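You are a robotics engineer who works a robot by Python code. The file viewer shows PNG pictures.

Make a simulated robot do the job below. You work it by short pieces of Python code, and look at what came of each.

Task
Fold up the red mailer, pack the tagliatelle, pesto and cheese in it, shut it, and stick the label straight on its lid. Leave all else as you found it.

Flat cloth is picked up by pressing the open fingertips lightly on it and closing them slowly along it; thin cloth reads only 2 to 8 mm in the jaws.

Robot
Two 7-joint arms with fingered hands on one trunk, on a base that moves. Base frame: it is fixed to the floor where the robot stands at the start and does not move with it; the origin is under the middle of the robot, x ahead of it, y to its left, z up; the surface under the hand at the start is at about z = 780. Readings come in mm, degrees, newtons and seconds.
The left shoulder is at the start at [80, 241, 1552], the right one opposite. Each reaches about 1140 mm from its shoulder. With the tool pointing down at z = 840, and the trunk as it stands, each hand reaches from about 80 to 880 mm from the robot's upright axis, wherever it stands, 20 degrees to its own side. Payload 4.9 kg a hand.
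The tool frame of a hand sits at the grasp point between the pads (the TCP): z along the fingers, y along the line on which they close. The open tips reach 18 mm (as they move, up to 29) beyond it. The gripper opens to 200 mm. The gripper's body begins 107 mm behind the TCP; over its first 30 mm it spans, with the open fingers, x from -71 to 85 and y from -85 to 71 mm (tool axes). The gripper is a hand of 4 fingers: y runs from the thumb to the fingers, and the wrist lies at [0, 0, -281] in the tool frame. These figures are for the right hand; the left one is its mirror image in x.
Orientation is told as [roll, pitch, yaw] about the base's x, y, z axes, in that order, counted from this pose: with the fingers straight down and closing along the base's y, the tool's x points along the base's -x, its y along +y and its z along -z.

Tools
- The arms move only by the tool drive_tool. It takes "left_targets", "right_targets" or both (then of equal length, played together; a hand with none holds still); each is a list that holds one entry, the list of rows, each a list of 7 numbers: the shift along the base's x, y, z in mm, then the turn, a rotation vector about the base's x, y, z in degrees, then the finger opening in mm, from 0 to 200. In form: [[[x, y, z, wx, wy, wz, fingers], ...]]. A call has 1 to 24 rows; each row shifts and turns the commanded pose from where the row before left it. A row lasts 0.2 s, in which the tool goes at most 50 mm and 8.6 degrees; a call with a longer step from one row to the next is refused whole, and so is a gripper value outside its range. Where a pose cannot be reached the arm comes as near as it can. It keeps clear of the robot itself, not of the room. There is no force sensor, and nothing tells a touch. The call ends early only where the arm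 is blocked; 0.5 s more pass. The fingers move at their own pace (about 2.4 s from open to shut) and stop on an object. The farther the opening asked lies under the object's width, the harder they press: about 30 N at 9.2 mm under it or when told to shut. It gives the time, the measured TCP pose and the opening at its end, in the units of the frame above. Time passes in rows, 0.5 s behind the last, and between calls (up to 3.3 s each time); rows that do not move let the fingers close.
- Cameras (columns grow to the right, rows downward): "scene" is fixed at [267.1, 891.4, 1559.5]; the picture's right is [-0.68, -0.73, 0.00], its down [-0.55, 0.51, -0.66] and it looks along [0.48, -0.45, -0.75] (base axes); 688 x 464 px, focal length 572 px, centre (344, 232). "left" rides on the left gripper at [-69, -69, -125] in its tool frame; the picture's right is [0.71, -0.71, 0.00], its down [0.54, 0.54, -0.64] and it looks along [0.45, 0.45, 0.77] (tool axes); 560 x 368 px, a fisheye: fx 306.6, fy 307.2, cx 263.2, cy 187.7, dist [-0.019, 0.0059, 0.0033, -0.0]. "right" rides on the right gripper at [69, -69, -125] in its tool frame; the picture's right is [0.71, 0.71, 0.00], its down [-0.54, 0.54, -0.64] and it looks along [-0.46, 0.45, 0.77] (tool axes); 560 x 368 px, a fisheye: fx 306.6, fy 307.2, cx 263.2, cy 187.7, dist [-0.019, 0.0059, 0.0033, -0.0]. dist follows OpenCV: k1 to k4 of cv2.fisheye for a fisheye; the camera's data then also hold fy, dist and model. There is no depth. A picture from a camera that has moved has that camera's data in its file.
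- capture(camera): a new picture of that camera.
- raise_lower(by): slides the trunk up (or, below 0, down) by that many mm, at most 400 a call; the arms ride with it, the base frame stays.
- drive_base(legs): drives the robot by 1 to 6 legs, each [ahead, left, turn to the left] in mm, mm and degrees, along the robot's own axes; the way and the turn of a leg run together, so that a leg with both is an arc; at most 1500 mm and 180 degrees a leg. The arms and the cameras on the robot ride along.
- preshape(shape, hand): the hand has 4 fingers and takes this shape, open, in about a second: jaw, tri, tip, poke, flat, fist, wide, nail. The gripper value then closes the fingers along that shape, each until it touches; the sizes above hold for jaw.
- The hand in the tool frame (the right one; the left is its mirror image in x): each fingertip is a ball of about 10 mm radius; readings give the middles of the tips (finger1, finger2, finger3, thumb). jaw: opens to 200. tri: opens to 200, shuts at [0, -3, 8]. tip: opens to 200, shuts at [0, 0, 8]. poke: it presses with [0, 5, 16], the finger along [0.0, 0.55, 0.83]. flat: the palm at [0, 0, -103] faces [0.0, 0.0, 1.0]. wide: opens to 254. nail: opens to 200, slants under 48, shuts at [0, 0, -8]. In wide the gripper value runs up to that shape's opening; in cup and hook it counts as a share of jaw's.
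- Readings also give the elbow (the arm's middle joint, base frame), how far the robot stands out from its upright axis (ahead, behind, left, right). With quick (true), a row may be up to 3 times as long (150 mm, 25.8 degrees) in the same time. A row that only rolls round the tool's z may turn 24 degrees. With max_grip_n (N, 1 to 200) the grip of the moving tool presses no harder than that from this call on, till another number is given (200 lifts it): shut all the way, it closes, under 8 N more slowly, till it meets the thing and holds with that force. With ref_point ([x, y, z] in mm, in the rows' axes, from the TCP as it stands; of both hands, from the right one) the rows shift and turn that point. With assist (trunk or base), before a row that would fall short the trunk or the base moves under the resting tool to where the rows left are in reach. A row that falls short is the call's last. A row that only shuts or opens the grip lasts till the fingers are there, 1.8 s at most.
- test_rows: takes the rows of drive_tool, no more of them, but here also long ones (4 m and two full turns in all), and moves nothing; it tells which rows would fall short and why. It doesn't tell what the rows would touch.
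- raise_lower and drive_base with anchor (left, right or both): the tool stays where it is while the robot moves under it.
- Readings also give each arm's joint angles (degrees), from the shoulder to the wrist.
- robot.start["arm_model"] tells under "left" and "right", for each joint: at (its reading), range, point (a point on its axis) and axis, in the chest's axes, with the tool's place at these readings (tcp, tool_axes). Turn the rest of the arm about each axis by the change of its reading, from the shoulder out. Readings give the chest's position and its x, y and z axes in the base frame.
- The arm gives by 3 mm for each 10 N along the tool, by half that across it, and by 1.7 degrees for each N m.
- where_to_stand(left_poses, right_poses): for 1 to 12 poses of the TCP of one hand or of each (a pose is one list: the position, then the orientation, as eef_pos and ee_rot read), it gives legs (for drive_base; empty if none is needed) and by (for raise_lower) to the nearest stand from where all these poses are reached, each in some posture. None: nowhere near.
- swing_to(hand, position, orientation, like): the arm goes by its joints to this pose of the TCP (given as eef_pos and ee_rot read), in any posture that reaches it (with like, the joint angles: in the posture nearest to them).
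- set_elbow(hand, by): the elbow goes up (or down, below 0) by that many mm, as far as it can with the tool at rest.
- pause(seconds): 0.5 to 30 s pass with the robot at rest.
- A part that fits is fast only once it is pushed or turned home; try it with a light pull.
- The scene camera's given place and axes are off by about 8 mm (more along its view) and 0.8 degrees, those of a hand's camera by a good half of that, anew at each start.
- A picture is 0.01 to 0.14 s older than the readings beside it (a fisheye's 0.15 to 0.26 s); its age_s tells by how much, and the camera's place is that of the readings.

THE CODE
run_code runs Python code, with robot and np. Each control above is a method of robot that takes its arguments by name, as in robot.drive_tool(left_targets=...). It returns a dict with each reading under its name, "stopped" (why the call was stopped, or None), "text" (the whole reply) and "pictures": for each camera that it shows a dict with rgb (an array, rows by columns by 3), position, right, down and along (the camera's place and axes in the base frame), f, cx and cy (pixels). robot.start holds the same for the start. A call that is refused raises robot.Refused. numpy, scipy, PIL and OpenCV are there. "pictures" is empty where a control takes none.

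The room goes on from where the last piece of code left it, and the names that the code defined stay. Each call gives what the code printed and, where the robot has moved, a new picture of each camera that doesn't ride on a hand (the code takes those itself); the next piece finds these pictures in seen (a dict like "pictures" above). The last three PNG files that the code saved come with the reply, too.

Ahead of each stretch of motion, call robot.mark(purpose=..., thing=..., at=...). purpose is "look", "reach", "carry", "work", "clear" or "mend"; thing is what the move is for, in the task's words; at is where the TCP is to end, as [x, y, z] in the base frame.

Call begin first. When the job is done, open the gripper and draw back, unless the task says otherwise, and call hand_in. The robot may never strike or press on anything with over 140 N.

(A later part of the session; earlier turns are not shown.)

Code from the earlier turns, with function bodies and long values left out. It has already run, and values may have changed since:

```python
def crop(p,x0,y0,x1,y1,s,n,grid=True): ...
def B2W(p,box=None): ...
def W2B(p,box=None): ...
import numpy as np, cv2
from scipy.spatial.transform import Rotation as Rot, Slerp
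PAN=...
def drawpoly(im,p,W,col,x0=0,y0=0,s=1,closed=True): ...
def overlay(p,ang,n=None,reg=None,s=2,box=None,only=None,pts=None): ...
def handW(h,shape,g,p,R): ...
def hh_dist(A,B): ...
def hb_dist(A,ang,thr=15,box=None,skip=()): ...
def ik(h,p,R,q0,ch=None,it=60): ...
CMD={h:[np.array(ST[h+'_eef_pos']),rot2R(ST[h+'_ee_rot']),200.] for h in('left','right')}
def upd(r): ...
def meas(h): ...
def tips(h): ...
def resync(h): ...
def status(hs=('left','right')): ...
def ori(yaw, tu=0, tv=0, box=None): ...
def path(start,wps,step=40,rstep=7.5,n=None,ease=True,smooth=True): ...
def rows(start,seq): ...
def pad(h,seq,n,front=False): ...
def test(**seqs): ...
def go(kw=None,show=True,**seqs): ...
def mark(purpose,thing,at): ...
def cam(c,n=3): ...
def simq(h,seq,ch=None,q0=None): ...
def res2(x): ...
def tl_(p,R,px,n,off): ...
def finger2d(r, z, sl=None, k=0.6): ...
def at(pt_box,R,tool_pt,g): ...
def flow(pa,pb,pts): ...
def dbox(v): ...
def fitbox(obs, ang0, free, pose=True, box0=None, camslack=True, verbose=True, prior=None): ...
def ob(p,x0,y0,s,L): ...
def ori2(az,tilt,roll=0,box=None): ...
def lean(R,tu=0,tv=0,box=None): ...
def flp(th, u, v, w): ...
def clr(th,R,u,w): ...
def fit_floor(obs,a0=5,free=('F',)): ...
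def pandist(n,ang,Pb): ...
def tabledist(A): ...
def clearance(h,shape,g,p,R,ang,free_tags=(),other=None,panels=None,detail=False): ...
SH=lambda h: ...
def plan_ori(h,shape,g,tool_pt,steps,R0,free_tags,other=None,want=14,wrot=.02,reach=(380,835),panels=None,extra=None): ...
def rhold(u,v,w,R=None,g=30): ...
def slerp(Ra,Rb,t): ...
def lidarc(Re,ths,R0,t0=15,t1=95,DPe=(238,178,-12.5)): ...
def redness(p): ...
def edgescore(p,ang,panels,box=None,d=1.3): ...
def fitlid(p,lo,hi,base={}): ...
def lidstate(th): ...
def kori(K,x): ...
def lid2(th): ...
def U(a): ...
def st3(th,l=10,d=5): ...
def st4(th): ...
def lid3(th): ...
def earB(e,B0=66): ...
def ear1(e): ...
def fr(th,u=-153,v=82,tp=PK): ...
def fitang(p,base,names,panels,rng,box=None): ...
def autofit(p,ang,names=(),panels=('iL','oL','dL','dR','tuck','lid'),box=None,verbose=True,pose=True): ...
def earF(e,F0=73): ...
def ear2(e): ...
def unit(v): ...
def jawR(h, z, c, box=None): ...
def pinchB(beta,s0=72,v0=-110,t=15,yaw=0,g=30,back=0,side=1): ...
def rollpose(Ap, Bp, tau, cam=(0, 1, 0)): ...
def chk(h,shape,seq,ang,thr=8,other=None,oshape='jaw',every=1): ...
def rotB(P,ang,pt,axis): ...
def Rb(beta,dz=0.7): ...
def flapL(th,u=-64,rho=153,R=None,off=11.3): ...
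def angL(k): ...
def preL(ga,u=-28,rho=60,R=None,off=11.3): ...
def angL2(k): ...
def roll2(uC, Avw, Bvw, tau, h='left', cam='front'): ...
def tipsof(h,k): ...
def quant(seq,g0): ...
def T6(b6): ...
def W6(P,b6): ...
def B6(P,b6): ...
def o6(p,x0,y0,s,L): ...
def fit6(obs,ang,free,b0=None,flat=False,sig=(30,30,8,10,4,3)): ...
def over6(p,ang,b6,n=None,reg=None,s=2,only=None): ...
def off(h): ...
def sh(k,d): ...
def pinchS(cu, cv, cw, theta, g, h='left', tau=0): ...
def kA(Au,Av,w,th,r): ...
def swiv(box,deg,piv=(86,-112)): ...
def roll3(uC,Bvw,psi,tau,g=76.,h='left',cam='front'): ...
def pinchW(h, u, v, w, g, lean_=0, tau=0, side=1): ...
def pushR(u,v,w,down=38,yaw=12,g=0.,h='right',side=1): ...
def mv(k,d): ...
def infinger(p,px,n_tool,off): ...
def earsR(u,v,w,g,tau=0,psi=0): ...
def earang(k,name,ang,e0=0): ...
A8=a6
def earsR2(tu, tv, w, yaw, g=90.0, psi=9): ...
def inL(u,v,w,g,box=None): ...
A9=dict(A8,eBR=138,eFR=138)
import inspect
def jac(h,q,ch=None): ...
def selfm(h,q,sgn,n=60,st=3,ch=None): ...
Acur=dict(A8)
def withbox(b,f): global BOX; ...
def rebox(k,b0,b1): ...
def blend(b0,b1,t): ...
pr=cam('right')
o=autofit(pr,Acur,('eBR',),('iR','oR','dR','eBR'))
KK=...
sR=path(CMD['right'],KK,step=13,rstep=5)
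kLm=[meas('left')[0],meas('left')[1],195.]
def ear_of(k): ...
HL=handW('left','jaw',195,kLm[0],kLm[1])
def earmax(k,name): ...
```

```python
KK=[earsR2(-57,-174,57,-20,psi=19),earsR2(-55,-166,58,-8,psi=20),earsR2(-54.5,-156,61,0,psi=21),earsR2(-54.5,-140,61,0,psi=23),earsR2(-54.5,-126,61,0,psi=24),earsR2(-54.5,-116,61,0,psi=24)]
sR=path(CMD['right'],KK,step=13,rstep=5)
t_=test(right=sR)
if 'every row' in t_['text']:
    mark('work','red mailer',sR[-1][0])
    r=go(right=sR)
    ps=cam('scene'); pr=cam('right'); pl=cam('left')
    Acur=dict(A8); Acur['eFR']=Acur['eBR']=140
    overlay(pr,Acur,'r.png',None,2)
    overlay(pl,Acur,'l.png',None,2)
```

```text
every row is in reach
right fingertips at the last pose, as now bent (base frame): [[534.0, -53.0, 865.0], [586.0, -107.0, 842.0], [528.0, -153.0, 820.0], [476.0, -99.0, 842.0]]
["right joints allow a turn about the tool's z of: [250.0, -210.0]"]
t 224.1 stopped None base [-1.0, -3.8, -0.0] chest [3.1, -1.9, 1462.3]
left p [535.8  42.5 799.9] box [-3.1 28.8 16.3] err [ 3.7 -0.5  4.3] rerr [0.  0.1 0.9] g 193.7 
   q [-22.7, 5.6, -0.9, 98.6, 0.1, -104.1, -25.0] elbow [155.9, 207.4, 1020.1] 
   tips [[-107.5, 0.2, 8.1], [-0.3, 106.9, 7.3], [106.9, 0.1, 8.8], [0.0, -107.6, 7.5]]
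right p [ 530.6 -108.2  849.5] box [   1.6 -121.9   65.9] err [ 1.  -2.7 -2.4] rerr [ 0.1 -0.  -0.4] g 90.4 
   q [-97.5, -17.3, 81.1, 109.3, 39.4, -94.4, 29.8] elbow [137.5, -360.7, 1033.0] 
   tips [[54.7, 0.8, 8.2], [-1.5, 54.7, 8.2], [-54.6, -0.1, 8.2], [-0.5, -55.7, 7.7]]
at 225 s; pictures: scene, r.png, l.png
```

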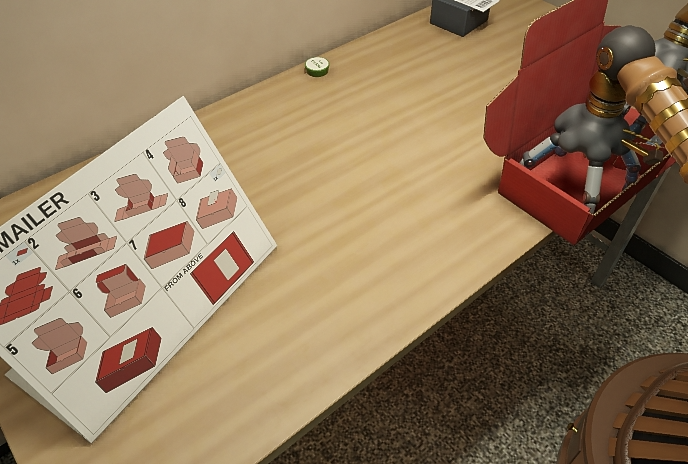

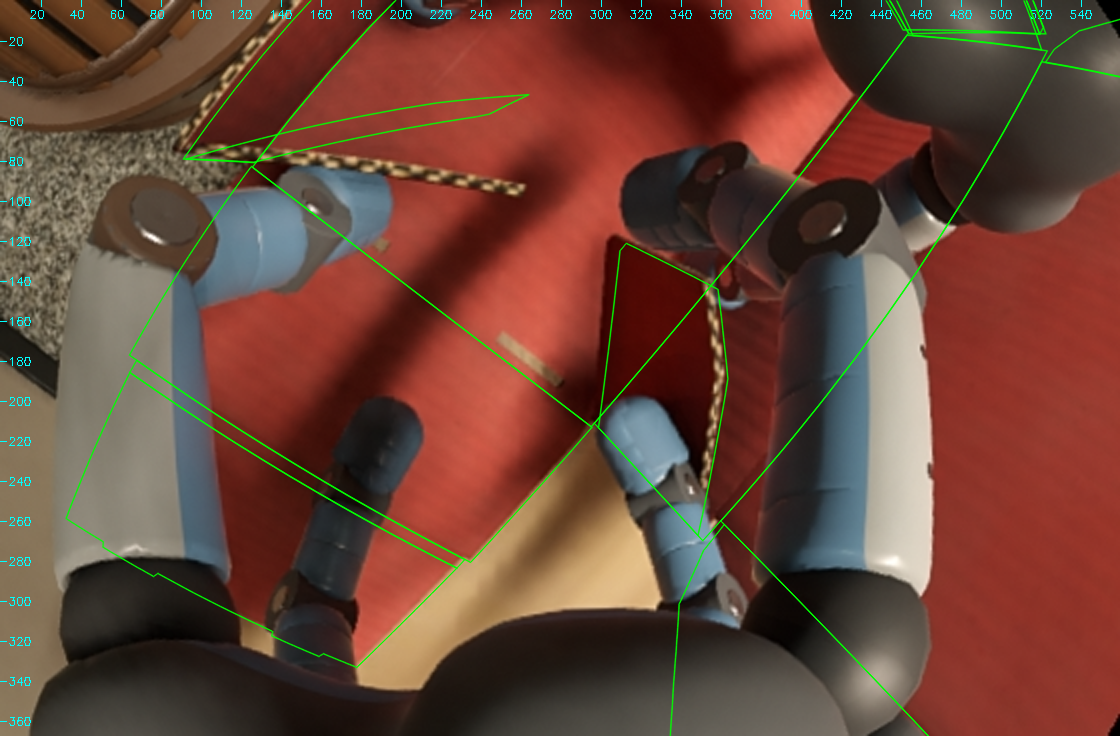

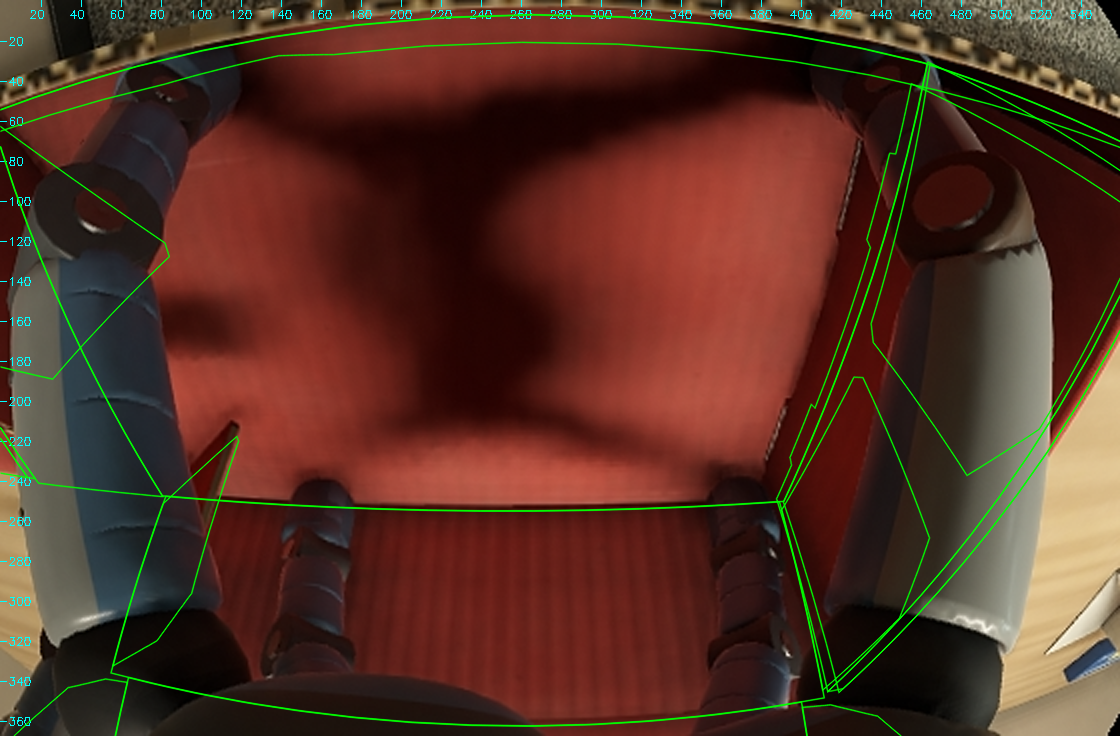

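```python
obs=o6(pr,0,0,2,[('eFR',(-150,-211,0),522,190),('eFR',(-166,-130,0),186,148),('eFR',[(-166,-130,0),(-162,-187,0)],350,162),('oR',(86.5,-216,0),470,560),('oR',(86.5,-132,0),594,427),('eBR',(150,-211,0),708,284),('eBR',(94,-211,0),622,237)])
b6,a6=fit6(obs,Acur,('eFR','F','eBR'),None,True)
print(b6,a6)
km=[meas('right')[0],meas('right')[1],90.]
Hm=handW('right','jaw',90,km[0],km[1])
print(hb_dist(Hm,a6,8))
print(np.round(W2B(Hm[Hm[:,4]//10==3][:,:3]) if False else [np.r_[W2B(x[:3]),x[3],x[4]] for x in Hm[Hm[:,4]//10==3]],1))
crop(pr,60,20,300,160,5,'r.png')
```

```text
b6 [536.32  15.04 783.6   -3.87   0.     0.  ] sd [0.81 0.43 9.6  0.25 4.8  3.6 ] {'eFR': (121.1, 0.5), 'F': (84.9, 0.7), 'eBR': (137.7, 0.9)} res [2.2 1.  0.4 0.5 2.  1.2 1.6]
[536.32  15.04 783.6   -3.87   0.     0.  ] {'B': 84.22509429303132, 'lid': -0.1294511493793667, 'F': 84.85437384888692, 'eFL': 90.0, 'eBL': 90.0, 'oL': 90.0, 'sL': 90.0, 'iL': 90.0, 'eBR': 137.71466531831834, 'eFR': 121.061227850121}
{'eFR': (-3.8, 31), 'eBR': (0.8, 11), 'dR': (3.3, 10)}
[[ -53.7 -168.4  170.9   10.5   30. ]
 [ -58.3 -164.2  161.6   10.5   30. ]
 [ -62.8 -160.   152.3   10.5   30. ]
 [ -67.3 -155.8  143.    10.5   30. ]
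 [ -71.9 -151.6  133.7   10.5   30. ]
 [ -76.4 -147.4  124.4   10.5   30. ]
 [ -80.9 -143.2  115.1   10.5   30. ]
 [ -78.3 -139.2  106.    10.5   31. ]
 [ -75.7 -135.2   96.9   10.5   31. ]
 [ -73.1 -131.1   87.9   10.5   31. ]
 [ -70.5 -127.1   78.8   10.5   31. ]
 [ -64.8 -124.1   72.1   10.    32. ]
 [ -59.1 -121.2   65.3   10.    32. ]
 [ -53.3 -118.2   58.6   10.    37. ]]
at 225 s; pictures: r.png
```

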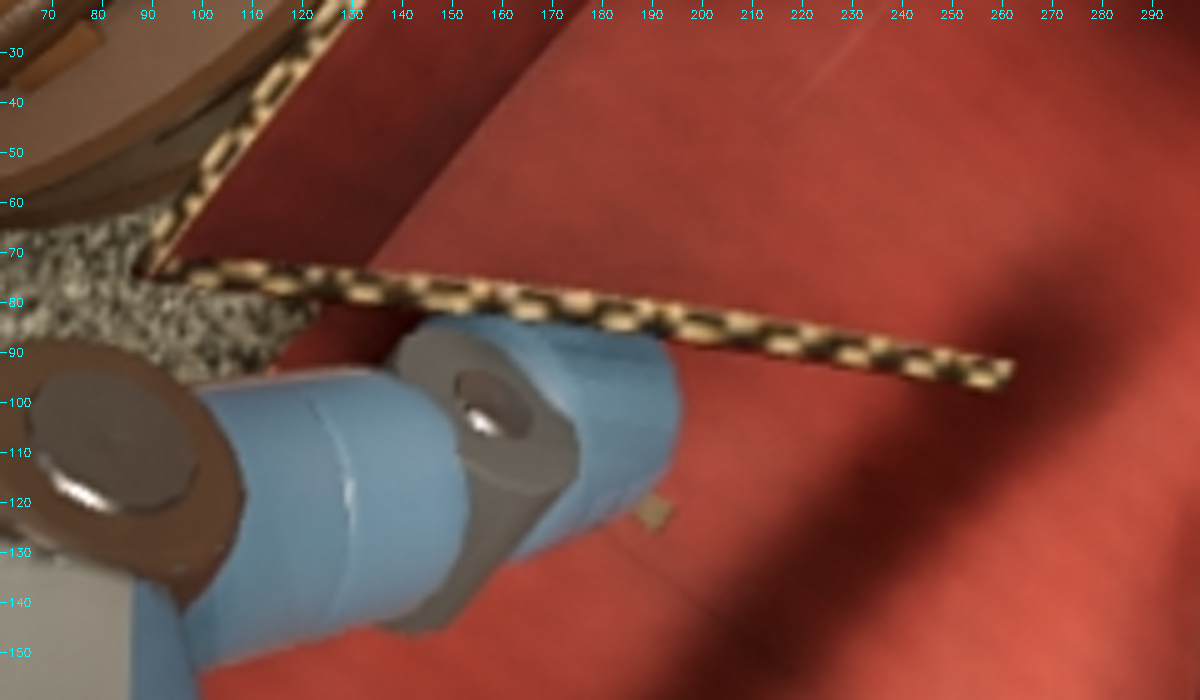

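```python
BOX=np.array([536.5,14.5,783.6,-3.85]); A8['F']=84.9
def rotabout(k,pt,axis,deg):
    Rr=Rot.from_rotvec(np.radians(deg)*np.asarray(unit(axis))).as_matrix(); return [pt+Rr@(k[0]-pt),Rr@k[1],k[2]]
k=mv(rotabout(CMD['right'],B2W((70,-128,75)),(0,0,1),-2.0),(-3.5,3.5,0))
km2=mv(rotabout(km,B2W((70,-128,75)),(0,0,1),-2.0),(-3.5,3.5,0))
HL=handW('left','jaw',195,*meas('left')[:2])
print(earmax(km,'eFR'),earmax(km,'eBR'),earmax(km2,'eFR'),earmax(km2,'eBR'),hh_dist(Hm,HL),hh_dist(handW('right','jaw',90,km2[0],km2[1]),HL))
sR=path(CMD['right'],[k],n=2)
t_=test(right=sR)
if 'every row' in t_['text']:
    r=go(right=sR)
    pr=cam('right'); Acur=dict(A8); Acur['eFR']=Acur['eBR']=140
    overlay(pr,Acur,'r.png',None,2)
```

```text
(np.float64(129.0), 31) (np.float64(135.0), 11) (np.float64(153.0), 31) (np.float64(135.0), 11) (11.1, 1, 50) (5.2, 1, 50)
every row is in reach
right fingertips at the last pose, as now bent (base frame): [[533.0, -47.0, 865.0], [583.0, -102.0, 842.0], [523.0, -147.0, 820.0], [474.0, -92.0, 842.0]]
["right joints allow a turn about the tool's z of: [150.0, -210.0]"]
t 225.6 stopped None base [-1.0, -3.8, -0.0] chest [3.1, -1.5, 1462.3]
left p [535.7  42.7 800.1] box [-2.7 28.1 16.5] err [ 3.6 -0.3  4.5] rerr [0.1 0.1 0.9] g 194.5 
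   q [-22.7, 5.5, -1.0, 98.7, 0.0, -104.0, -25.0] elbow [157.3, 208.4, 1020.8] 
   tips [[-107.5, 0.2, 8.1], [-0.3, 106.9, 7.3], [106.9, 0.1, 8.8], [0.0, -107.6, 7.5]]
right p [ 527.3 -101.   850.1] box [  -1.4 -115.9   66.5] err [ 0.4 -1.6 -1.8] rerr [0.3 0.2 0.1] g 90.3 
   q [-95.8, -16.7, 79.1, 109.8, 38.5, -93.9, 31.5] elbow [134.3, -357.6, 1031.4] 
   tips [[54.7, 0.8, 8.2], [2.2, 54.9, 6.9], [-54.6, -0.1, 8.2], [-0.5, -55.7, 7.7]]
at 226 s; pictures: scene, r.png
```

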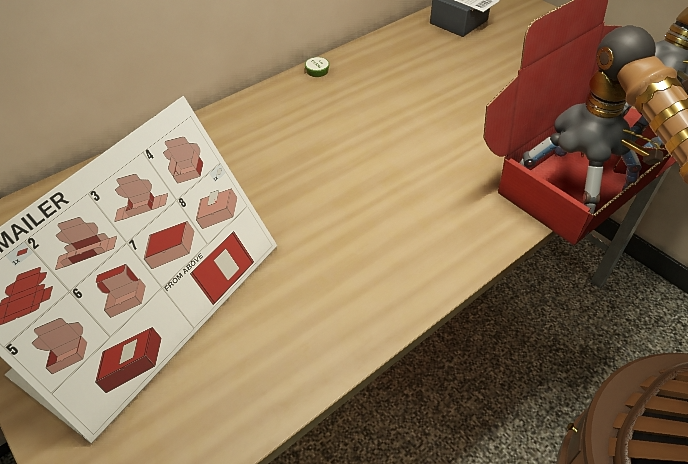

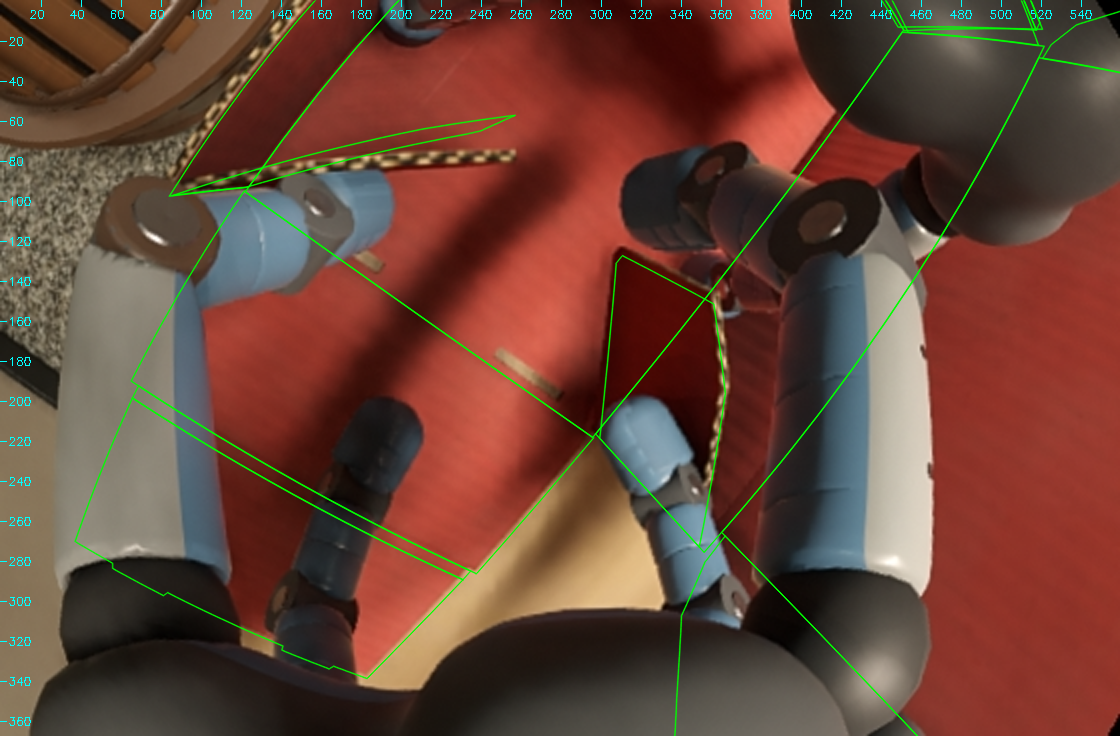

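```python
obs=o6(pr,0,0,2,[('eFR',(-150,-211,0),514,155),('eFR',[(-166,-130,0),(-162,-187,0)],350,165),('oR',(86.5,-216,0),476,566),('oR',(86.5,-132,0),596,432),('eBR',(150,-211,0),712,292),('eBR',(94,-211,0),622,248),('F',[(-168,-130,0),(-168,0,0)],230,90)])
b6,a6=fit6(obs,Acur,('eFR','F','eBR'),None,True)
km=[meas('right')[0],meas('right')[1],90.]; Hm=handW('right','jaw',90,km[0],km[1])
kn=Hm[Hm[:,4]==1][0,:3]; print(W2B(kn))
for yw,du,dv in [(-5,-5,0),(-7,-4,0),(-8,-4,0),(-8,-5,1)]:
    km2=mv(rotabout(km,kn,(0,0,1),yw),(du,dv,0)); H2=handW('right','jaw',90,km2[0],km2[1])
    print(yw,du,dv,earmax(km,'eFR'),earmax(km2,'eFR'),earmax(km2,'eBR'),hh_dist(H2,HL),tipsof('right',km2)[3], {a:b for a,b in hb_dist(H2,A9,6).items() if a[0]!='e'})
```

```text
b6 [532.87  16.11 783.6   -3.13   0.     0.  ] sd [0.87 0.52 9.6  0.34 4.8  3.6 ] {'eFR': (131.1, 0.6), 'F': (85.1, 0.7), 'eBR': (140.4, 0.7)} res [0.3 0.1 1.6 1.4 0.7 0.9 0.1]
[  0.67 -61.23 139.38]
-5 -5 0 (np.float64(155.0), 31) (np.float64(161.0), 31) (np.float64(118.0), 17) (4.2, 1, 50) [ -65.43 -105.66   59.47] {'F': (-1.6, 31)}
-7 -4 0 (np.float64(155.0), 31) (np.float64(161.0), 31) (np.float64(116.0), 17) (4.1, 1, 50) [ -65.94 -103.5    59.47] {'F': (-2.3, 31)}
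-8 -4 0 (np.float64(155.0), 31) (np.float64(161.0), 31) (np.float64(115.0), 17) (4.1, 1, 50) [ -66.67 -102.4    59.47] {'F': (-3.2, 31)}
-8 -5 1 (np.float64(155.0), 31) (np.float64(161.0), 31) (np.float64(115.0), 17) (3.2, 1, 50) [ -67.67 -101.4    59.47] {'F': (-4.2, 31)}
at 226 s; pictures: none, as the robot has not moved
```

```python
k=mv(rotabout(CMD['right'],kn,(0,0,1),-5.5),(0,0,6))
sR=path(CMD['right'],[k],n=2)
t_=test(right=sR)
if 'every row' in t_['text']:
    r=go(right=sR)
    pr=cam('right'); Acur=dict(A8); Acur['eFR']=142; Acur['eBR']=120
    overlay(pr,Acur,'r.png',None,2)
```

```text
every row is in reach
right fingertips at the last pose, as now bent (base frame): [[533.0, -47.0, 871.0], [577.0, -106.0, 850.0], [514.0, -146.0, 826.0], [470.0, -86.0, 848.0]]
["right joints allow a turn about the tool's z of: [140.0, -220.0]"]
t 226.6 stopped None base [-1.0, -3.8, -0.0] chest [2.8, -1.2, 1461.9]
left p [535.5  42.7 800.2] box [-2.9 28.1 16.6] err [ 3.4 -0.3  4.6] rerr [0.  0.1 0.8] g 195.2 
   q [-22.7, 5.5, -1.0, 98.7, 0.1, -104.0, -25.1] elbow [157.3, 208.4, 1020.8] 
   tips [[-106.9, 0.0, 9.5], [-0.3, 106.9, 7.3], [107.1, -0.1, 8.3], [0.0, -107.6, 7.5]]
right p [ 523.4 -100.6  854.8] box [  -5.3 -115.7   71.2] err [ 1.6 -2.  -3.1] rerr [ 0.3 -0.1  0.1] g 89.0 
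   q [-89.8, -16.7, 72.7, 112.8, 36.5, -92.6, 37.4] elbow [120.5, -359.0, 1029.1] 
   tips [[54.7, 0.8, 8.2], [1.3, 55.4, 8.7], [-54.6, -0.1, 8.2], [0.0, -54.4, 7.4]]
at 227 s; pictures: scene, r.png
```

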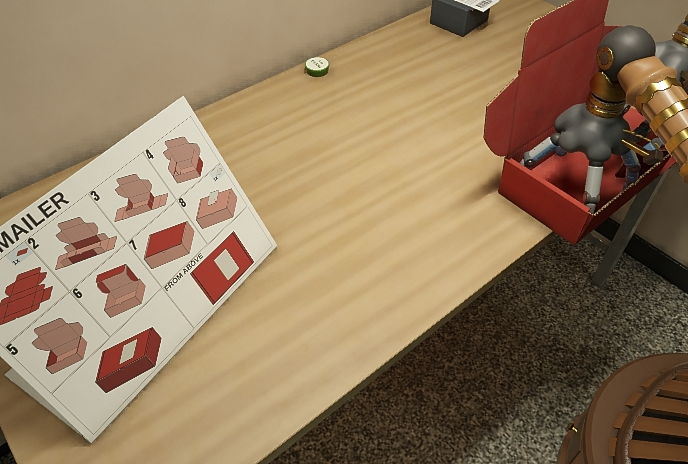

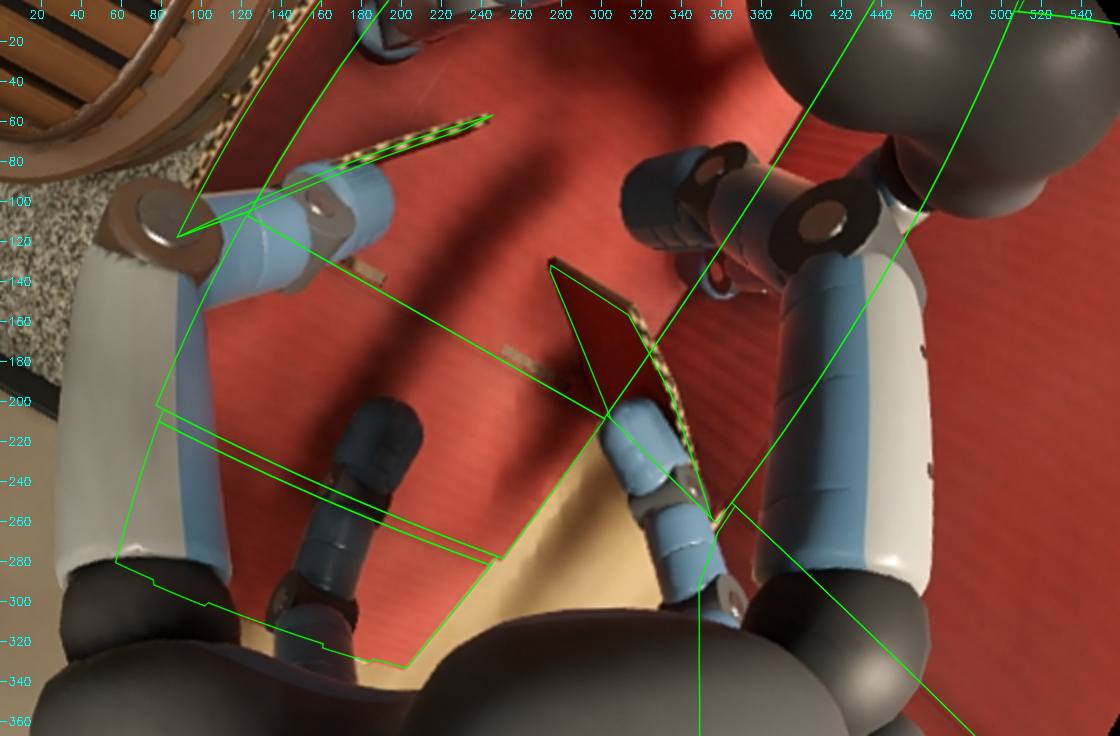

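```python
BOX=np.array([536.3,14.8,783.6,-3.8])
def rollS(uT,vT,wT,psi,sig,g=76.,cam_='out'):
    ps_,sg=np.radians(psi),np.radians(sig); d=(g/2+10)*np.sqrt(2)
    e1=np.array([0,np.cos(ps_),np.sin(ps_)]); n=np.array([0,np.sin(ps_),-np.cos(ps_)]); U_=np.array([1.,0,0])
    z=np.cos(sg)*n+np.sin(sg)*U_; e2=np.cos(sg)*U_-np.sin(sg)*n
    c=np.array([uT,vT-132,wT])+d/2*(e1+e2); R=jawR('right',z,{'out':-e1,'in':e1,'front':-e2,'back':e2}[cam_])
    return [B2W(c)-R@np.array([0,0,8.]),R,g]
def liftS(th,off,sig,uT=-66,s=58,dpsi=0,cam_='out',g=76.):
    t=np.radians(th); return rollS(uT,-s*np.cos(t)-off*np.sin(t),s*np.sin(t)-off*np.cos(t),180-th+dpsi,sig,g,cam_)
def chain(cm):
    return [liftS(0,38,90,-118,cam_=cm),liftS(0,34,90,-68,cam_=cm),liftS(0,22,90,-68,cam_=cm),liftS(30,22,90,-68,cam_=cm),liftS(60,21,88,-68,cam_=cm),liftS(78,15,72,-64,cam_=cm),liftS(88,12.3,55,-58,cam_=cm,dpsi=-4),
       rollS(-48,-12.3,60,66,30,cam_=cm),rollS(-38,-12.3,60,45,8,cam_=cm),rollS(-34,-12.3,55,30,0,cam_=cm),rollS(-34,-12.3,46,22,0,cam_=cm)]
ret=[earsR2(-56,-150,66,-4,psi=24),earsR2(-64,-195,72,-8,psi=24)]
for cm in ('out','front'):
    KK=chain(cm)
    print(cm,[round(np.degrees(np.linalg.norm(Rot.from_matrix(b[1]@a[1].T).as_rotvec()))) for a,b in zip([ret[-1]]+KK,KK)])
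    _=test(right=ret+KK)
    print(simq('right',path(CMD['right'],ret+KK,step=60,rstep=15)) )
```

```text
out [88, 0, 0, 30, 30, 24, 22, 33, 30, 17, 8]
every row is in reach
right fingertips at the last pose, as now bent (base frame): [[489.0, -132.0, 826.0], [493.0, -59.0, 854.0], [571.0, -65.0, 855.0], [566.0, -137.0, 826.0]]
[[ -91.3   -16.89   76.19  111.69   37.66  -93.84   34.48    0.01]
 [ -89.83  -19.25   77.4   111.24   40.84  -94.28   30.95    0.01]
 [ -83.01  -21.52   74.01  113.26   42.74  -94.15   31.2     0.04]
 [ -70.4   -24.2    61.22  117.74   40.69  -86.29   32.91    0.07]
 [ -60.78  -30.02   48.45  121.36   37.31  -72.86   36.17    0.26]
 [ -53.43  -35.26   37.56  122.67   31.42  -58.39   39.44    0.14]
 [ -46.19  -38.92   27.63  121.5    23.49  -43.83   42.63    0.12]
 [ -37.78  -40.82   18.62  117.89   14.68  -29.42   45.43    0.15]
 [ -27.63  -41.26   10.76  112.09    6.65  -14.97   47.06    0.15]
 [ -16.63  -40.7     4.42  104.51    1.1    -0.22   46.82    0.09]
 [  -6.71  -39.27   -0.26   95.61   -1.18   14.64   44.89    0.07]
 [   0.99  -36.82   -3.78   85.83   -0.91   29.19   42.34    0.06]
 [   6.89  -33.36   -7.     75.64    0.75   43.11   40.07    0.05]
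 [  10.04  -30.18   -9.2    69.52    2.25   50.39   38.93    0.02]
 [  10.8   -27.08  -10.01   69.46    2.64   47.35   38.65    0.01]
 [  11.42  -29.88   -9.57   75.72    1.02   43.78   34.67    0.01]
 [  12.66  -31.69   -8.89   79.6    -1.91   41.59   28.45    0.  ]
 [  13.86  -33.07   -8.18   82.61   -4.95   39.95   22.55    0.  ]
 [  15.36  -34.47   -7.97   85.64   -8.     38.36   16.5     0.  ]
 [  16.67  -35.86   -8.07   88.68  -11.23   37.17   10.56    0.  ]
 [  18.09  -37.25   -8.47   91.72  -14.53   35.94    4.59    0.  ]
 [  19.53  -38.51   -9.03   94.44  -17.9    34.87   -1.34    0.  ]
 [  17.75  -38.71   -7.83   96.03  -21.69   35.07   -4.69    0.01]
 [  12.54  -37.76   -4.88   96.87  -26.02   35.89   -5.33    0.01]
 [   7.19  -36.66   -1.78   97.7   -30.65   36.32   -5.67    0.01]
 [  -0.23  -35.73    2.72   99.07  -36.05   35.7    -3.63    0.02]
 [  -9.09  -35.01    8.24  100.68  -42.22   34.61    0.27    0.02]
 [ -18.51  -34.58   14.35  102.15  -48.93   33.8     5.11    0.02]
 [ -30.32  -35.45   21.39  104.86  -57.38   30.8    13.79    0.07]
 [ -43.03  -37.18   28.74  107.2   -66.29   28.43   23.91    0.09]
 [ -55.77  -39.82   35.73  109.02  -75.36   27.05   34.98    0.08]
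 [ -67.62  -43.13   41.83  110.37  -84.53   27.04   46.82    0.06]
 [ -78.59  -46.86   47.06  111.74  -95.37   28.67   62.34    0.12]
 [ -86.84  -48.77   52.17  112.07 -102.55   34.63   72.83    0.17]
 [ -94.54  -50.1    57.17  111.37 -105.68   41.94   78.88    0.1 ]
 [-102.1   -51.62   61.21  110.79 -109.28   48.83   85.83    0.09]
 [-107.    -48.49   66.62  109.68 -114.68   60.55   90.24    0.02]
 [-107.    -35.66   74.9   109.   -127.1    79.38   88.36    0.04]
 [-107.    -30.05   77.83  108.79 -133.57   85.84   86.58    0.1 ]]
front [127, 0, 0, 30, 30, 24, 22, 33, 30, 17, 8]
every row is in reach
right fingertips at the last pose, as now bent (base frame): [[493.0, -60.0, 855.0], [572.0, -64.0, 854.0], [566.0, -137.0, 826.0], [490.0, -132.0, 826.0]]
[[ -91.31  -16.88   76.18  111.69   37.65  -93.84   34.5     0.01]
 [ -89.9   -19.22   77.43  111.23   40.82  -94.29   30.95    0.01]
 [ -83.07  -21.5    74.04  113.23   42.73  -94.16   31.17    0.04]
 [ -72.76  -22.45   66.12  115.09   44.89  -89.39   33.13    0.01]
 [ -62.74  -25.21   57.38  116.28   48.49  -81.14   35.49    0.02]
 [ -54.82  -28.58   49.85  116.61   52.14  -71.77   37.1     0.02]
 [ -48.13  -31.78   43.17  116.03   55.98  -62.07   37.36    0.02]
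 [ -42.42  -34.55   37.16  114.5    60.68  -52.41   35.94    0.04]
 [ -37.66  -36.81   31.78  112.06   67.25  -43.07   32.29    0.07]
 [ -33.75  -38.43   26.92  108.78   77.15  -34.51   25.25    0.15]
 [ -29.03  -38.94   22.2   104.72   91.79  -28.71   12.88    0.  ]
 [ -20.26  -38.01   17.02  100.1   107.03  -28.56   -1.9     0.19]
 [  -9.21  -36.67   11.77   95.01  118.2   -32.25  -13.28    0.09]
 [   0.89  -35.59    7.08   89.67  126.93  -36.74  -21.33    0.06]
 [   9.57  -34.69    2.93   84.3   134.38  -41.27  -27.03    0.03]
 [  17.09  -33.91   -0.9    79.14  141.02  -45.56  -30.95    0.02]
 [  23.82  -33.27   -4.64   74.5   147.1   -49.42  -33.47    0.01]
 [  30.03  -32.91   -8.42   70.7   152.76  -52.64  -34.87    0.01]
 [  33.02  -31.51  -11.14   69.43  154.93  -52.19  -35.21    0.  ]
 [  34.09  -29.82  -13.33   70.45  155.16  -49.14  -35.16    0.01]
 [  34.04  -32.6   -12.58   76.61  152.6   -46.26  -39.      0.01]
 [  34.67  -34.14  -11.75   80.21  149.62  -44.95  -44.47    0.  ]
 [  35.46  -35.36  -11.04   83.14  146.69  -44.06  -49.98    0.  ]
 [  36.45  -36.74  -10.78   86.15  143.8   -43.26  -55.7     0.  ]
 [  37.35  -38.17  -10.81   89.19  140.87  -42.79  -61.47    0.  ]
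 [  38.34  -39.64  -11.09   92.17  137.93  -42.33  -67.35    0.  ]
 [  39.42  -40.99  -11.5    94.79  135.01  -42.03  -73.35    0.  ]
 [  37.47  -40.65  -10.35   96.14  131.76  -43.46  -76.55    0.01]
 [  33.79  -39.2    -8.56   96.99  128.03  -45.34  -77.95    0.01]
 [  30.11  -37.55   -6.76   97.8   123.97  -46.96  -79.08    0.01]
 [  24.79  -35.72   -3.86   99.26  118.57  -47.89  -77.31    0.01]
 [  19.18  -33.73   -0.51  100.84  112.34  -49.1   -74.25    0.01]
 [  13.81  -31.65    3.07  102.42  105.48  -50.97  -70.51    0.01]
 [   8.23  -29.82    6.91  105.08   96.55  -52.75  -63.88    0.01]
 [   3.53  -27.54   10.49  107.36   87.8   -56.42  -57.69    0.02]
 [  -0.33  -24.75   13.62  109.13   79.74  -61.74  -52.66    0.03]
 [  -3.62  -21.51   16.17  110.48   72.2   -68.08  -48.44    0.03]
 [  -6.57  -17.88   17.88  111.78   64.1   -75.04  -43.13    0.04]
 [  -9.2   -13.7    19.02  112.04   56.88  -82.7   -39.55    0.03]
 [ -11.51   -9.22   19.58  111.33   50.23  -90.53  -37.49    0.02]
 [ -13.68   -5.37   19.01  110.77   42.72  -96.87  -35.21    0.02]
 [ -15.84   -1.99   17.64  109.66   34.62 -101.94  -33.08    0.02]
 [ -18.13   -0.2    15.55  108.99   26.1  -104.34  -31.02    0.02]
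 [ -19.14    0.09   14.55  108.77   22.46 -104.45  -30.06    0.  ]]
at 227 s; pictures: scene
```

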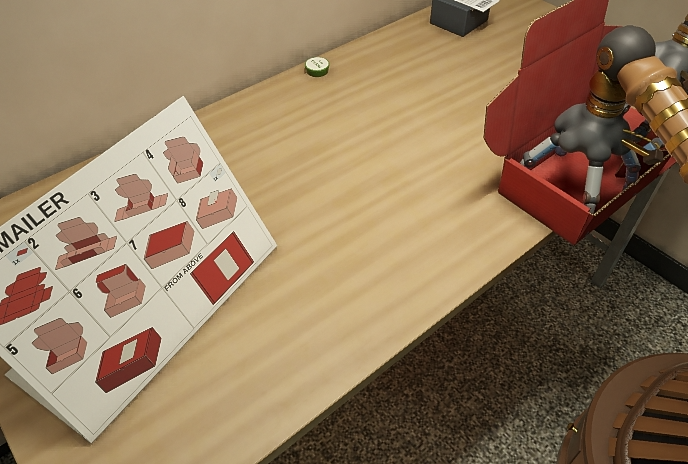

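```python
AR=dict(A8); AR.update(eFR=76,eBR=75)
def pd_(Hh,name,a):
    o=hb_dist(Hh,a,30,None,tuple(n for n in PAN if n!=name))
    return o[name][0] if name in o else 30
def flapstate(k,th0=100,b0=178):
    Hh=handW('right','jaw',k[2],k[0],k[1]); a=dict(AR)
    ids=Hh[:,4]//10; Ho=Hh[(ids==3)|(ids==2)]; Hi=Hh[(ids==0)|(ids==1)]
    th=0
    for t in np.arange(th0,-1,-1.):
        a.update(oR=t,sR=0,iR=0)
        if pd_(Ho,'oR',a)<0: th=t+1; break
    th=min(th,90); be=0
    for b in np.arange(b0,-10,-2.):
        a.update(oR=th,sR=b/2,iR=b/2)
        if b<150 and pd_(Hi,'iR',a)<0: be=b+2; break
    a.update(oR=th,sR=be/2,iR=be/2,eFR=max(76,90-(90-th)),eBR=max(75,th))
    return th,be,a
KK=chain('front')
print(np.round(tipsof('right',KK[2])))
HL=handW('left','jaw',195,*meas('left')[:2])
seq=path(KK[1],KK[2:],step=30,rstep=8.0)
print(len(seq))
for i,k in enumerate(seq):
    th,be,a=flapstate(k); Hh=handW('right','jaw',k[2],k[0],k[1]); td=tabledist(Hh)
    print(i,W2B(k[0]).round(),'th',th,'bend',be,{n:v for n,v in hb_dist(Hh,a,8).items()},'tab',round(td.min()),int(Hh[td.argmin(),4]),'L',hh_dist(Hh,HL),'L-iR',pd_(HL,'iR',a))
```

```text
[[ -68. -258.  -22.]
 [ -68. -258.  -90.]
 [ -68. -190.  -90.]
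 [ -68. -190.  -22.]]
26
0 [ -76. -224.  -54.] th 7.0 bend 0 {'oR': (0.5, 31)} tab 13 7 L (107.0, 31, 7) L-iR 30
1 [ -76. -227.  -37.] th 22.0 bend 0 {'oR': (0.6, 31)} tab 14 37 L (103.2, 31, 7) L-iR 30
2 [ -76. -233.  -23.] th 28.0 bend 0 {'oR': (0.4, 31)} tab 14 37 L (103.7, 31, 7) L-iR 30
3 [ -76. -238.  -11.] th 31.0 bend 0 {'oR': (0.2, 31)} tab 13 17 L (104.8, 31, 7) L-iR 30
4 [ -76. -239.    2.] th 37.0 bend 0 {'oR': (0.1, 31)} tab 13 17 L (103.5, 31, 7) L-iR 30
5 [ -76. -237.   17.] th 46.0 bend 0 {'oR': (0.2, 31)} tab 13 27 L (100.9, 31, 7) L-iR 30
6 [ -76. -233.   33.] th 55.0 bend 0 {'oR': (0.1, 31)} tab 12 27 L (97.9, 31, 7) L-iR 30
7 [ -75. -228.   47.] th 63.0 bend 0 {'oR': (0.6, 31)} tab 12 27 L (95.1, 31, 2) L-iR 30
8 [ -74. -222.   58.] th 67.0 bend 0 {'oR': (0.1, 31), 'iR': (7.8, 1)} tab 14 27 L (94.0, 31, 2) L-iR 30
9 [ -70. -214.   68.] th 74.0 bend 0 {'oR': (0.4, 31)} tab 17 22 L (90.6, 31, 1) L-iR 30
10 [ -64. -204.   76.] th 81.0 bend 0 {'oR': (0.5, 31)} tab 18 21 L (86.1, 31, 1) L-iR 30
11 [ -58. -196.   83.] th 84.0 bend 0 {'eFR': (6.3, 31), 'oR': (0.1, 31), 'iR': (6.7, 1)} tab 22 21 L (83.6, 31, 1) L-iR 30
12 [ -53. -187.   88.] th 86.0 bend 0.0 {'F': (7.1, 31), 'eFR': (4.9, 31), 'oR': (0.1, 31), 'iR': (1.4, 1)} tab 27 21 L (82.2, 31, 1) L-iR 30
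13 [ -47. -179.   92.] th 88.0 bend 4.0 {'F': (8.0, 31), 'eFR': (3.5, 37), 'oR': (0.6, 37), 'iR': (0.1, 7)} tab 32 20 L (82.0, 31, 1) L-iR 30
14 [ -41. -173.   95.] th 90.0 bend 10.0 {'eFR': (2.5, 37), 'oR': (0.5, 37), 'iR': (0.1, 7)} tab 39 20 L (82.3, 32, 1) L-iR 30
15 [ -35. -166.   97.] th 90 bend 22.0 {'eFR': (1.6, 37), 'oR': (-0.4, 37), 'iR': (0.9, 7)} tab 49 20 L (82.4, 37, 1) L-iR 30
16 [ -30. -161.   99.] th 90 bend 30.0 {'eFR': (1.5, 37), 'oR': (-0.5, 37), 'iR': (-0.0, 7)} tab 50 32 L (80.2, 7, 50) L-iR 30
17 [ -25. -155.  101.] th 90 bend 40.0 {'eFR': (1.8, 37), 'oR': (-0.2, 37), 'iR': (0.7, 7)} tab 50 32 L (74.7, 7, 50) L-iR 30
18 [ -20. -149.  101.] th 90 bend 48.0 {'eFR': (1.8, 37), 'oR': (-0.2, 37), 'iR': (-0.0, 7)} tab 51 32 L (69.1, 7, 50) L-iR 21.7
19 [ -15. -143.   99.] th 90 bend 58.0 {'eFR': (1.7, 37), 'oR': (-0.3, 37), 'iR': (0.2, 7)} tab 52 32 L (63.4, 7, 0) L-iR 14.7
20 [ -10. -136.   97.] th 90 bend 68.0 {'eFR': (1.6, 37), 'oR': (-0.4, 37), 'iR': (0.5, 7)} tab 52 37 L (57.8, 7, 0) L-iR 14.5
21 [  -6. -131.   94.] th 90 bend 78.0 {'eFR': (1.8, 37), 'oR': (-0.2, 37), 'iR': (1.2, 7)} tab 52 37 L (52.8, 7, 0) L-iR 10.5
22 [  -3. -125.   89.] th 90 bend 88.0 {'eFR': (1.8, 37), 'eBR': (6.0, 27), 'oR': (-0.2, 37), 'iR': (0.8, 7)} tab 52 37 L (47.0, 7, 0) L-iR 2.2
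23 [  -0. -120.   82.] th 90 bend 102.0 {'eFR': (1.7, 37), 'eBR': (2.8, 27), 'oR': (-0.3, 37), 'iR': (1.3, 7)} tab 49 37 L (41.0, 17, 10) L-iR -2.1
24 [  -0. -117.   72.] th 90 bend 118.0 {'eFR': (1.8, 37), 'eBR': (1.8, 27), 'oR': (-0.2, 27), 'iR': (1.2, 17)} tab 42 27 L (31.6, 11, 10) L-iR 0.2
25 [  -0. -116.   66.] th 90 bend 124.0 {'eFR': (1.9, 37), 'eBR': (1.9, 27), 'oR': (-0.1, 27), 'iR': (0.2, 7)} tab 38 27 L (26.7, 11, 10) L-iR 2.7
at 227 s; pictures: none, as the robot has not moved
```

```python
kLm=[meas('left')[0],meas('left')[1],195.]
print(hb_dist(HL,AR,14))
print(np.round([np.r_[W2B(x[:3]),x[3],x[4]] for x in HL[HL[:,4]//10==0]],0))
Ub=dbox((1,0,0)); 
for ln in (0,3,5,8):
    k=rotabout(kLm,B2W((0,104.5,8.5)),Ub,-ln); H2=handW('left','jaw',195,k[0],k[1])
    m=[]
    for be in (80,90,100,110,120,130):
        a=dict(AR); a.update(oR=90,sR=be/2,iR=be/2); m.append(pd_(H2,'iR',a))
    print(ln,tipsof('left',k)[0].round(),m,hb_dist(H2,AR,10))
```

```text
{'floor': (-1.6, 27), 'F': (-2.4, 37), 'B': (3.0, 17), 'iL': (9.3, 27)}
[[-41. -11. 132.  10.   0.]
 [-45. -15. 122.  10.   0.]
 [-50. -20. 113.  10.   0.]
 [-54. -24. 104.  10.   0.]
 [-58. -28.  94.  10.   0.]
 [-63. -33.  85.  10.   0.]
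 [-67. -37.  76.  10.   0.]
 [-69. -39.  66.  10.   1.]
 [-71. -41.  56.  10.   1.]
 [-74. -44.  46.  10.   1.]
 [-76. -46.  36.  10.   1.]
 [-77. -47.  27.  10.   2.]
 [-78. -48.  18.  10.   2.]
 [-79. -49.   9.  10.   7.]]
0 [-79. -49.   9.] [8.3, 0.6, -3.3, -1.3, 0.9, 6.3] {'floor': (-1.6, 27), 'F': (-2.4, 37), 'B': (3.0, 17), 'iL': (9.3, 27)}
3 [-79. -48.  17.] [9.8, 1.5, -1.3, -0.2, 0.7, 7.0] {'floor': (-1.6, 27), 'F': (-2.4, 37), 'B': (3.2, 27), 'iL': (9.3, 27)}
5 [-79. -48.  22.] [10.2, 2.2, 0.8, -0.7, 1.7, 6.7] {'floor': (-1.6, 27), 'F': (-2.4, 37), 'B': (3.2, 27), 'iL': (9.3, 27)}
8 [-79. -47.  30.] [10.6, 4.1, 1.8, -0.9, 2.2, 6.2] {'floor': (-1.6, 27), 'F': (-2.4, 37), 'B': (3.2, 27), 'iL': (7.9, 21)}
at 227 s; pictures: none, as the robot has not moved
```

```python
Kpre=liftS(0,46,90,-112,cam_='front'); Kin=liftS(0,45,90,-72,cam_='front')
ret=[earsR2(-58,-140,68,-8,psi=24),earsR2(-66,-182,72,-10,psi=24)]
mid=lambda f,p:[B2W(p),slerp(ret[1][1],Kpre[1],f),90-14*f]
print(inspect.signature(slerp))
sR=path(CMD['right'],ret+[mid(.25,(-50,-222,85)),mid(.6,(-125,-226,55)),mid(.88,(-140,-225,-35)),Kpre],step=40,rstep=8.2)
print(len(sR))
chk('right','jaw',sR,AR,22,[kLm])
kL2=inL(-1,42,3.5,172)
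H2=handW('left','jaw',172,kL2[0]+[0,0,5],kL2[1]); print(hb_dist(H2,AR,14))
print(np.round([np.r_[W2B(x[:3]),x[3],x[4]] for x in H2[H2[:,4]//10==0]],0)[6:])
_=test(right=sR[:24])
```

```text
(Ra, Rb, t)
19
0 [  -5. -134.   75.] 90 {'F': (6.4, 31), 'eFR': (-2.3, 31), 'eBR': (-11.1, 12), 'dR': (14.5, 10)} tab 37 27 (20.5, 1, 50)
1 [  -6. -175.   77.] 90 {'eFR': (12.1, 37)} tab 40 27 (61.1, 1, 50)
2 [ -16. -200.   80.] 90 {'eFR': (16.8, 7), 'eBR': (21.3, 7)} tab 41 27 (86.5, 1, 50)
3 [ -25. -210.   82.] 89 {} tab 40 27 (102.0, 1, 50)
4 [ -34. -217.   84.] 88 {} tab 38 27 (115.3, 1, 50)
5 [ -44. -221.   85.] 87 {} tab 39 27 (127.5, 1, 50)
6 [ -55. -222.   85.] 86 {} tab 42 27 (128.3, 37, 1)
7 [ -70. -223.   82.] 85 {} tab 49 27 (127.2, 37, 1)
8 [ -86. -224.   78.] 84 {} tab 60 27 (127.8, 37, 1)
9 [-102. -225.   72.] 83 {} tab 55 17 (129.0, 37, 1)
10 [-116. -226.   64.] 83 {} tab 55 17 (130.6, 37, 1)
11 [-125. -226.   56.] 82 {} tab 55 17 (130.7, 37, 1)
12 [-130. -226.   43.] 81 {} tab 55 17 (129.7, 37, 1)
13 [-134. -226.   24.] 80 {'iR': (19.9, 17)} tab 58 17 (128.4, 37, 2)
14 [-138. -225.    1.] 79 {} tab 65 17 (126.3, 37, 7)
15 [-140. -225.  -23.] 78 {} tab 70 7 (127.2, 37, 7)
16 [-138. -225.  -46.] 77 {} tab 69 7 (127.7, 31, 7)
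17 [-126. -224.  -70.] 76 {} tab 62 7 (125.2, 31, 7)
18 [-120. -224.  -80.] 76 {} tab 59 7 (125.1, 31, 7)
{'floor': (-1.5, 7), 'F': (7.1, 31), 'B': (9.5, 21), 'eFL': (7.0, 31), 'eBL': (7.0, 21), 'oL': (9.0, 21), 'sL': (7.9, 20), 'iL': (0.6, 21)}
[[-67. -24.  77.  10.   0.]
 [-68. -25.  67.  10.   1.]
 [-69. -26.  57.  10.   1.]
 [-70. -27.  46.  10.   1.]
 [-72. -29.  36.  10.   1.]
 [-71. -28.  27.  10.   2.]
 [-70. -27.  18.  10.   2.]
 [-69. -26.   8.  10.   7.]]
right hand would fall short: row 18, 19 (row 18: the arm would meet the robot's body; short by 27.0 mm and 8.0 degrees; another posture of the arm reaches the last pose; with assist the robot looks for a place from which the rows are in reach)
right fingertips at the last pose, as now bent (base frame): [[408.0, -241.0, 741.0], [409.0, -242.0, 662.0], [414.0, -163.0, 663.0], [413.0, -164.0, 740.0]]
at 227 s; pictures: scene
```

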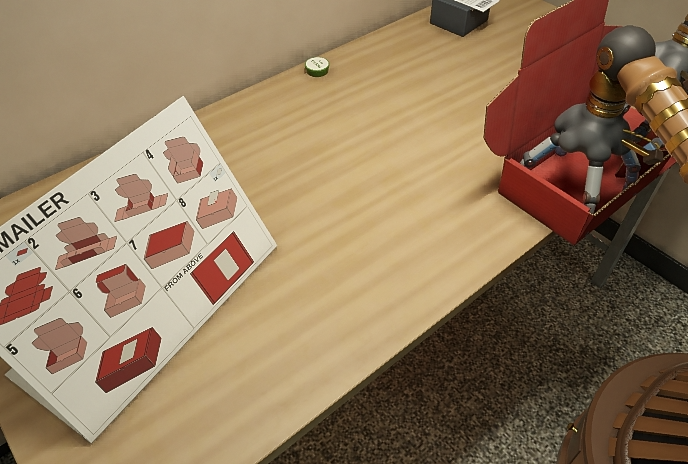

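```python
def liftY(th,off,sig,uT,yaw,s=58,dpsi=0):
    k=liftS(th,off,sig,uT,s,dpsi,'front'); T_=k[0]+k[1]@np.array([0,-48.,8]); return rotabout(k,T_,(0,0,1),yaw)
def chain2(sig0,yaw0):
    return [liftY(0,34,sig0,-74,yaw0),liftY(12,24,sig0,-73,yaw0),liftY(35,23,sig0-3,-72,yaw0*.8),liftY(60,21,88,-70,yaw0*.4),liftY(78,15,72,-64,0),liftY(88,12.3,55,-58,0,dpsi=-4),
       rollS(-48,-12.3,60,66,30,cam_='front'),rollS(-38,-12.3,60,45,8,cam_='front'),rollS(-34,-12.3,55,30,0,cam_='front'),rollS(-34,-12.3,44,20,0,cam_='front')]
ret=[earsR2(-59,-132,68,-8,psi=24),earsR2(-66,-182,72,-10,psi=24)]
for sig0,yaw0 in [(100,10),(105,12)]:
    Kpre=liftY(0,34,sig0,-112,yaw0)
    sR=path(CMD['right'],ret+[mid(.25,(-50,-222,85)),mid(.62,(-115,-228,55)),mid(.9,(-130,-228,-25)),Kpre],step=42,rstep=8.3)
    print(sig0,yaw0,len(sR),tipsof('right',Kpre).round().tolist())
    _=test(right=sR+chain2(sig0,yaw0)[:24-len(sR)])
    _=test(right=sR[1::2]+[Kpre]+chain2(sig0,yaw0))
```

```text
100 10 18 [[-100.0, -257.0, -34.0], [-112.0, -259.0, -101.0], [-124.0, -192.0, -101.0], [-112.0, -190.0, -34.0]]
right hand would fall short: row 21, 22, 23 (row 21: the arm would meet the robot's body; short by 28.0 mm and 15.0 degrees; another posture of the arm reaches the last pose; with assist the robot looks for a place from which the rows are in reach)
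right fingertips at the last pose, as now bent (base frame): [[467.0, -122.0, 911.0], [509.0, -188.0, 914.0], [508.0, -191.0, 836.0], [468.0, -125.0, 834.0]]
right hand would fall short: row 13, 14, 15 (row 13: the arm would meet the robot's body; short by 35.0 mm and 18.0 degrees; another posture of the arm reaches the last pose; with assist the robot looks for a place from which the rows are in reach)
right fingertips at the last pose, as now bent (base frame): [[494.0, -59.0, 850.0], [572.0, -63.0, 849.0], [566.0, -137.0, 824.0], [490.0, -132.0, 824.0]]
105 12 17 [[-98.0, -256.0, -34.0], [-115.0, -260.0, -100.0], [-129.0, -194.0, -100.0], [-112.0, -190.0, -34.0]]
right hand would fall short: row 20, 21, 22 (row 20: the arm would meet the robot's body; short by 42.0 mm and 22.0 degrees; another posture of the arm reaches the last pose; with assist the robot looks for a place from which the rows are in reach)
right fingertips at the last pose, as now bent (base frame): [[478.0, -95.0, 907.0], [544.0, -134.0, 923.0], [541.0, -166.0, 852.0], [476.0, -127.0, 837.0]]
right hand would fall short: row 12, 13, 14 (row 12: the arm would meet the robot's body; short by 36.0 mm and 19.0 degrees; another posture of the arm reaches the last pose; with assist the robot looks for a place from which the rows are in reach)
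right fingertips at the last pose, as now bent (base frame): [[493.0, -59.0, 851.0], [572.0, -63.0, 850.0], [566.0, -137.0, 824.0], [489.0, -132.0, 824.0]]
at 227 s; pictures: scene
```

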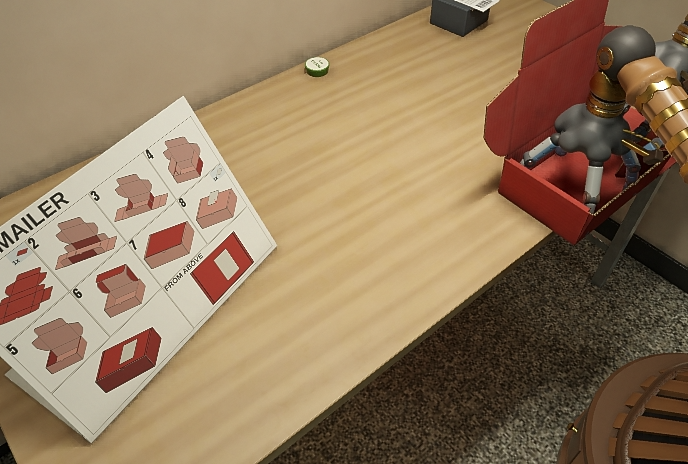

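```python
import io,contextlib
def qtest(**kw):
    with contextlib.redirect_stdout(io.StringIO()): t=test(**kw)
    return t['text'].split('\n')[0][:150] if 'every row' not in t['text'] else 'OK'
def liftY(th,off,sig,uT,yaw,s=58,dpsi=0,cm='front'):
    k=liftS(th,off,sig,uT,s,dpsi,cm); t=np.radians(th); T_=B2W((uT,-132-s*np.cos(t)-off*np.sin(t),s*np.sin(t)-off*np.cos(t))); return rotabout(k,T_,(0,0,1),yaw)
def chain2(sig0,yaw0,cm='front'):
    return [liftY(0,34,sig0,-73,yaw0,cm=cm),liftY(12,24,sig0,-72,yaw0,cm=cm),liftY(35,23,90+(sig0-90)*.5,-71,yaw0*.8,cm=cm),liftY(60,21,88,-70,yaw0*.5,cm=cm),liftY(78,15,72,-64,0,cm=cm),liftY(88,12.3,55,-58,0,dpsi=-4,cm=cm),
       rollS(-48,-12.3,60,66,30,cam_=cm),rollS(-38,-12.3,60,45,8,cam_=cm),rollS(-34,-12.3,55,30,0,cam_=cm),rollS(-34,-12.3,44,20,0,cam_=cm)]
for cm in ('front','out'):
  for sig0,yaw0 in [(90,0),(90,10),(95,5),(100,10),(95,14)]:
    Kpre=liftY(0,34,sig0,-104-yaw0*1.1,yaw0,cm=cm)
    for nm,md in [('A',[(.25,(-50,-222,85)),(.62,(-115,-228,55)),(.9,(-128,-228,-25))]),('B',[(.35,(-50,-235,90)),(.8,(-115,-240,55)),(.98,(-122,-232,-25))])]:
        sR=path(CMD['right'],ret+[mid(*m) for m in md]+[Kpre],step=42,rstep=8.3)
        sub=sR[1::2]+([Kpre] if len(sR)%2 else [])
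        print(cm,sig0,yaw0,nm,len(sR),qtest(right=sub+chain2(sig0,yaw0,cm)))
```

```text
front 90 0 A 19 right hand would fall short: row 9, 10, 11, 12, 13, 14, 15 (row 9: the arm would meet the robot's body; short by 24.0 mm and 8.0 degrees; another post
front 90 0 B 19 right hand would fall short: row 9, 10, 11, 12, 13, 14, 15 (row 9: the arm would meet the robot's body; short by 49.0 mm and 8.0 degrees; another post
front 90 10 A 18 OK
front 90 10 B 19 OK
front 95 5 A 18 right hand would fall short: row 9, 10, 11, 12, 13, 14 (row 9: the arm would meet the robot's body; short by 19.0 mm and 5.0 degrees; another posture 
front 95 5 B 19 right hand would fall short: row 9, 10, 11, 12, 13, 14, 15 (row 9: the arm would meet the robot's body; short by 13.0 mm and 2.0 degrees; another post
front 100 10 A 18 right hand would fall short: row 12, 13 (row 12: the arm would meet the robot's body; short by 35.0 mm and 19.0 degrees; another posture of the arm re
front 100 10 B 18 right hand would fall short: row 12, 13 (row 12: the arm would meet the robot's body; short by 36.0 mm and 20.0 degrees; another posture of the arm re
front 95 14 A 17 OK
front 95 14 B 18 OK
out 90 0 A 14 OK
out 90 0 B 15 OK
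out 90 10 A 14 OK
out 90 10 B 15 OK
out 95 5 A 13 OK
out 95 5 B 14 OK
out 100 10 A 13 OK
out 100 10 B 14 OK
out 95 14 A 13 OK
out 95 14 B 14 OK
at 227 s; pictures: scene
```

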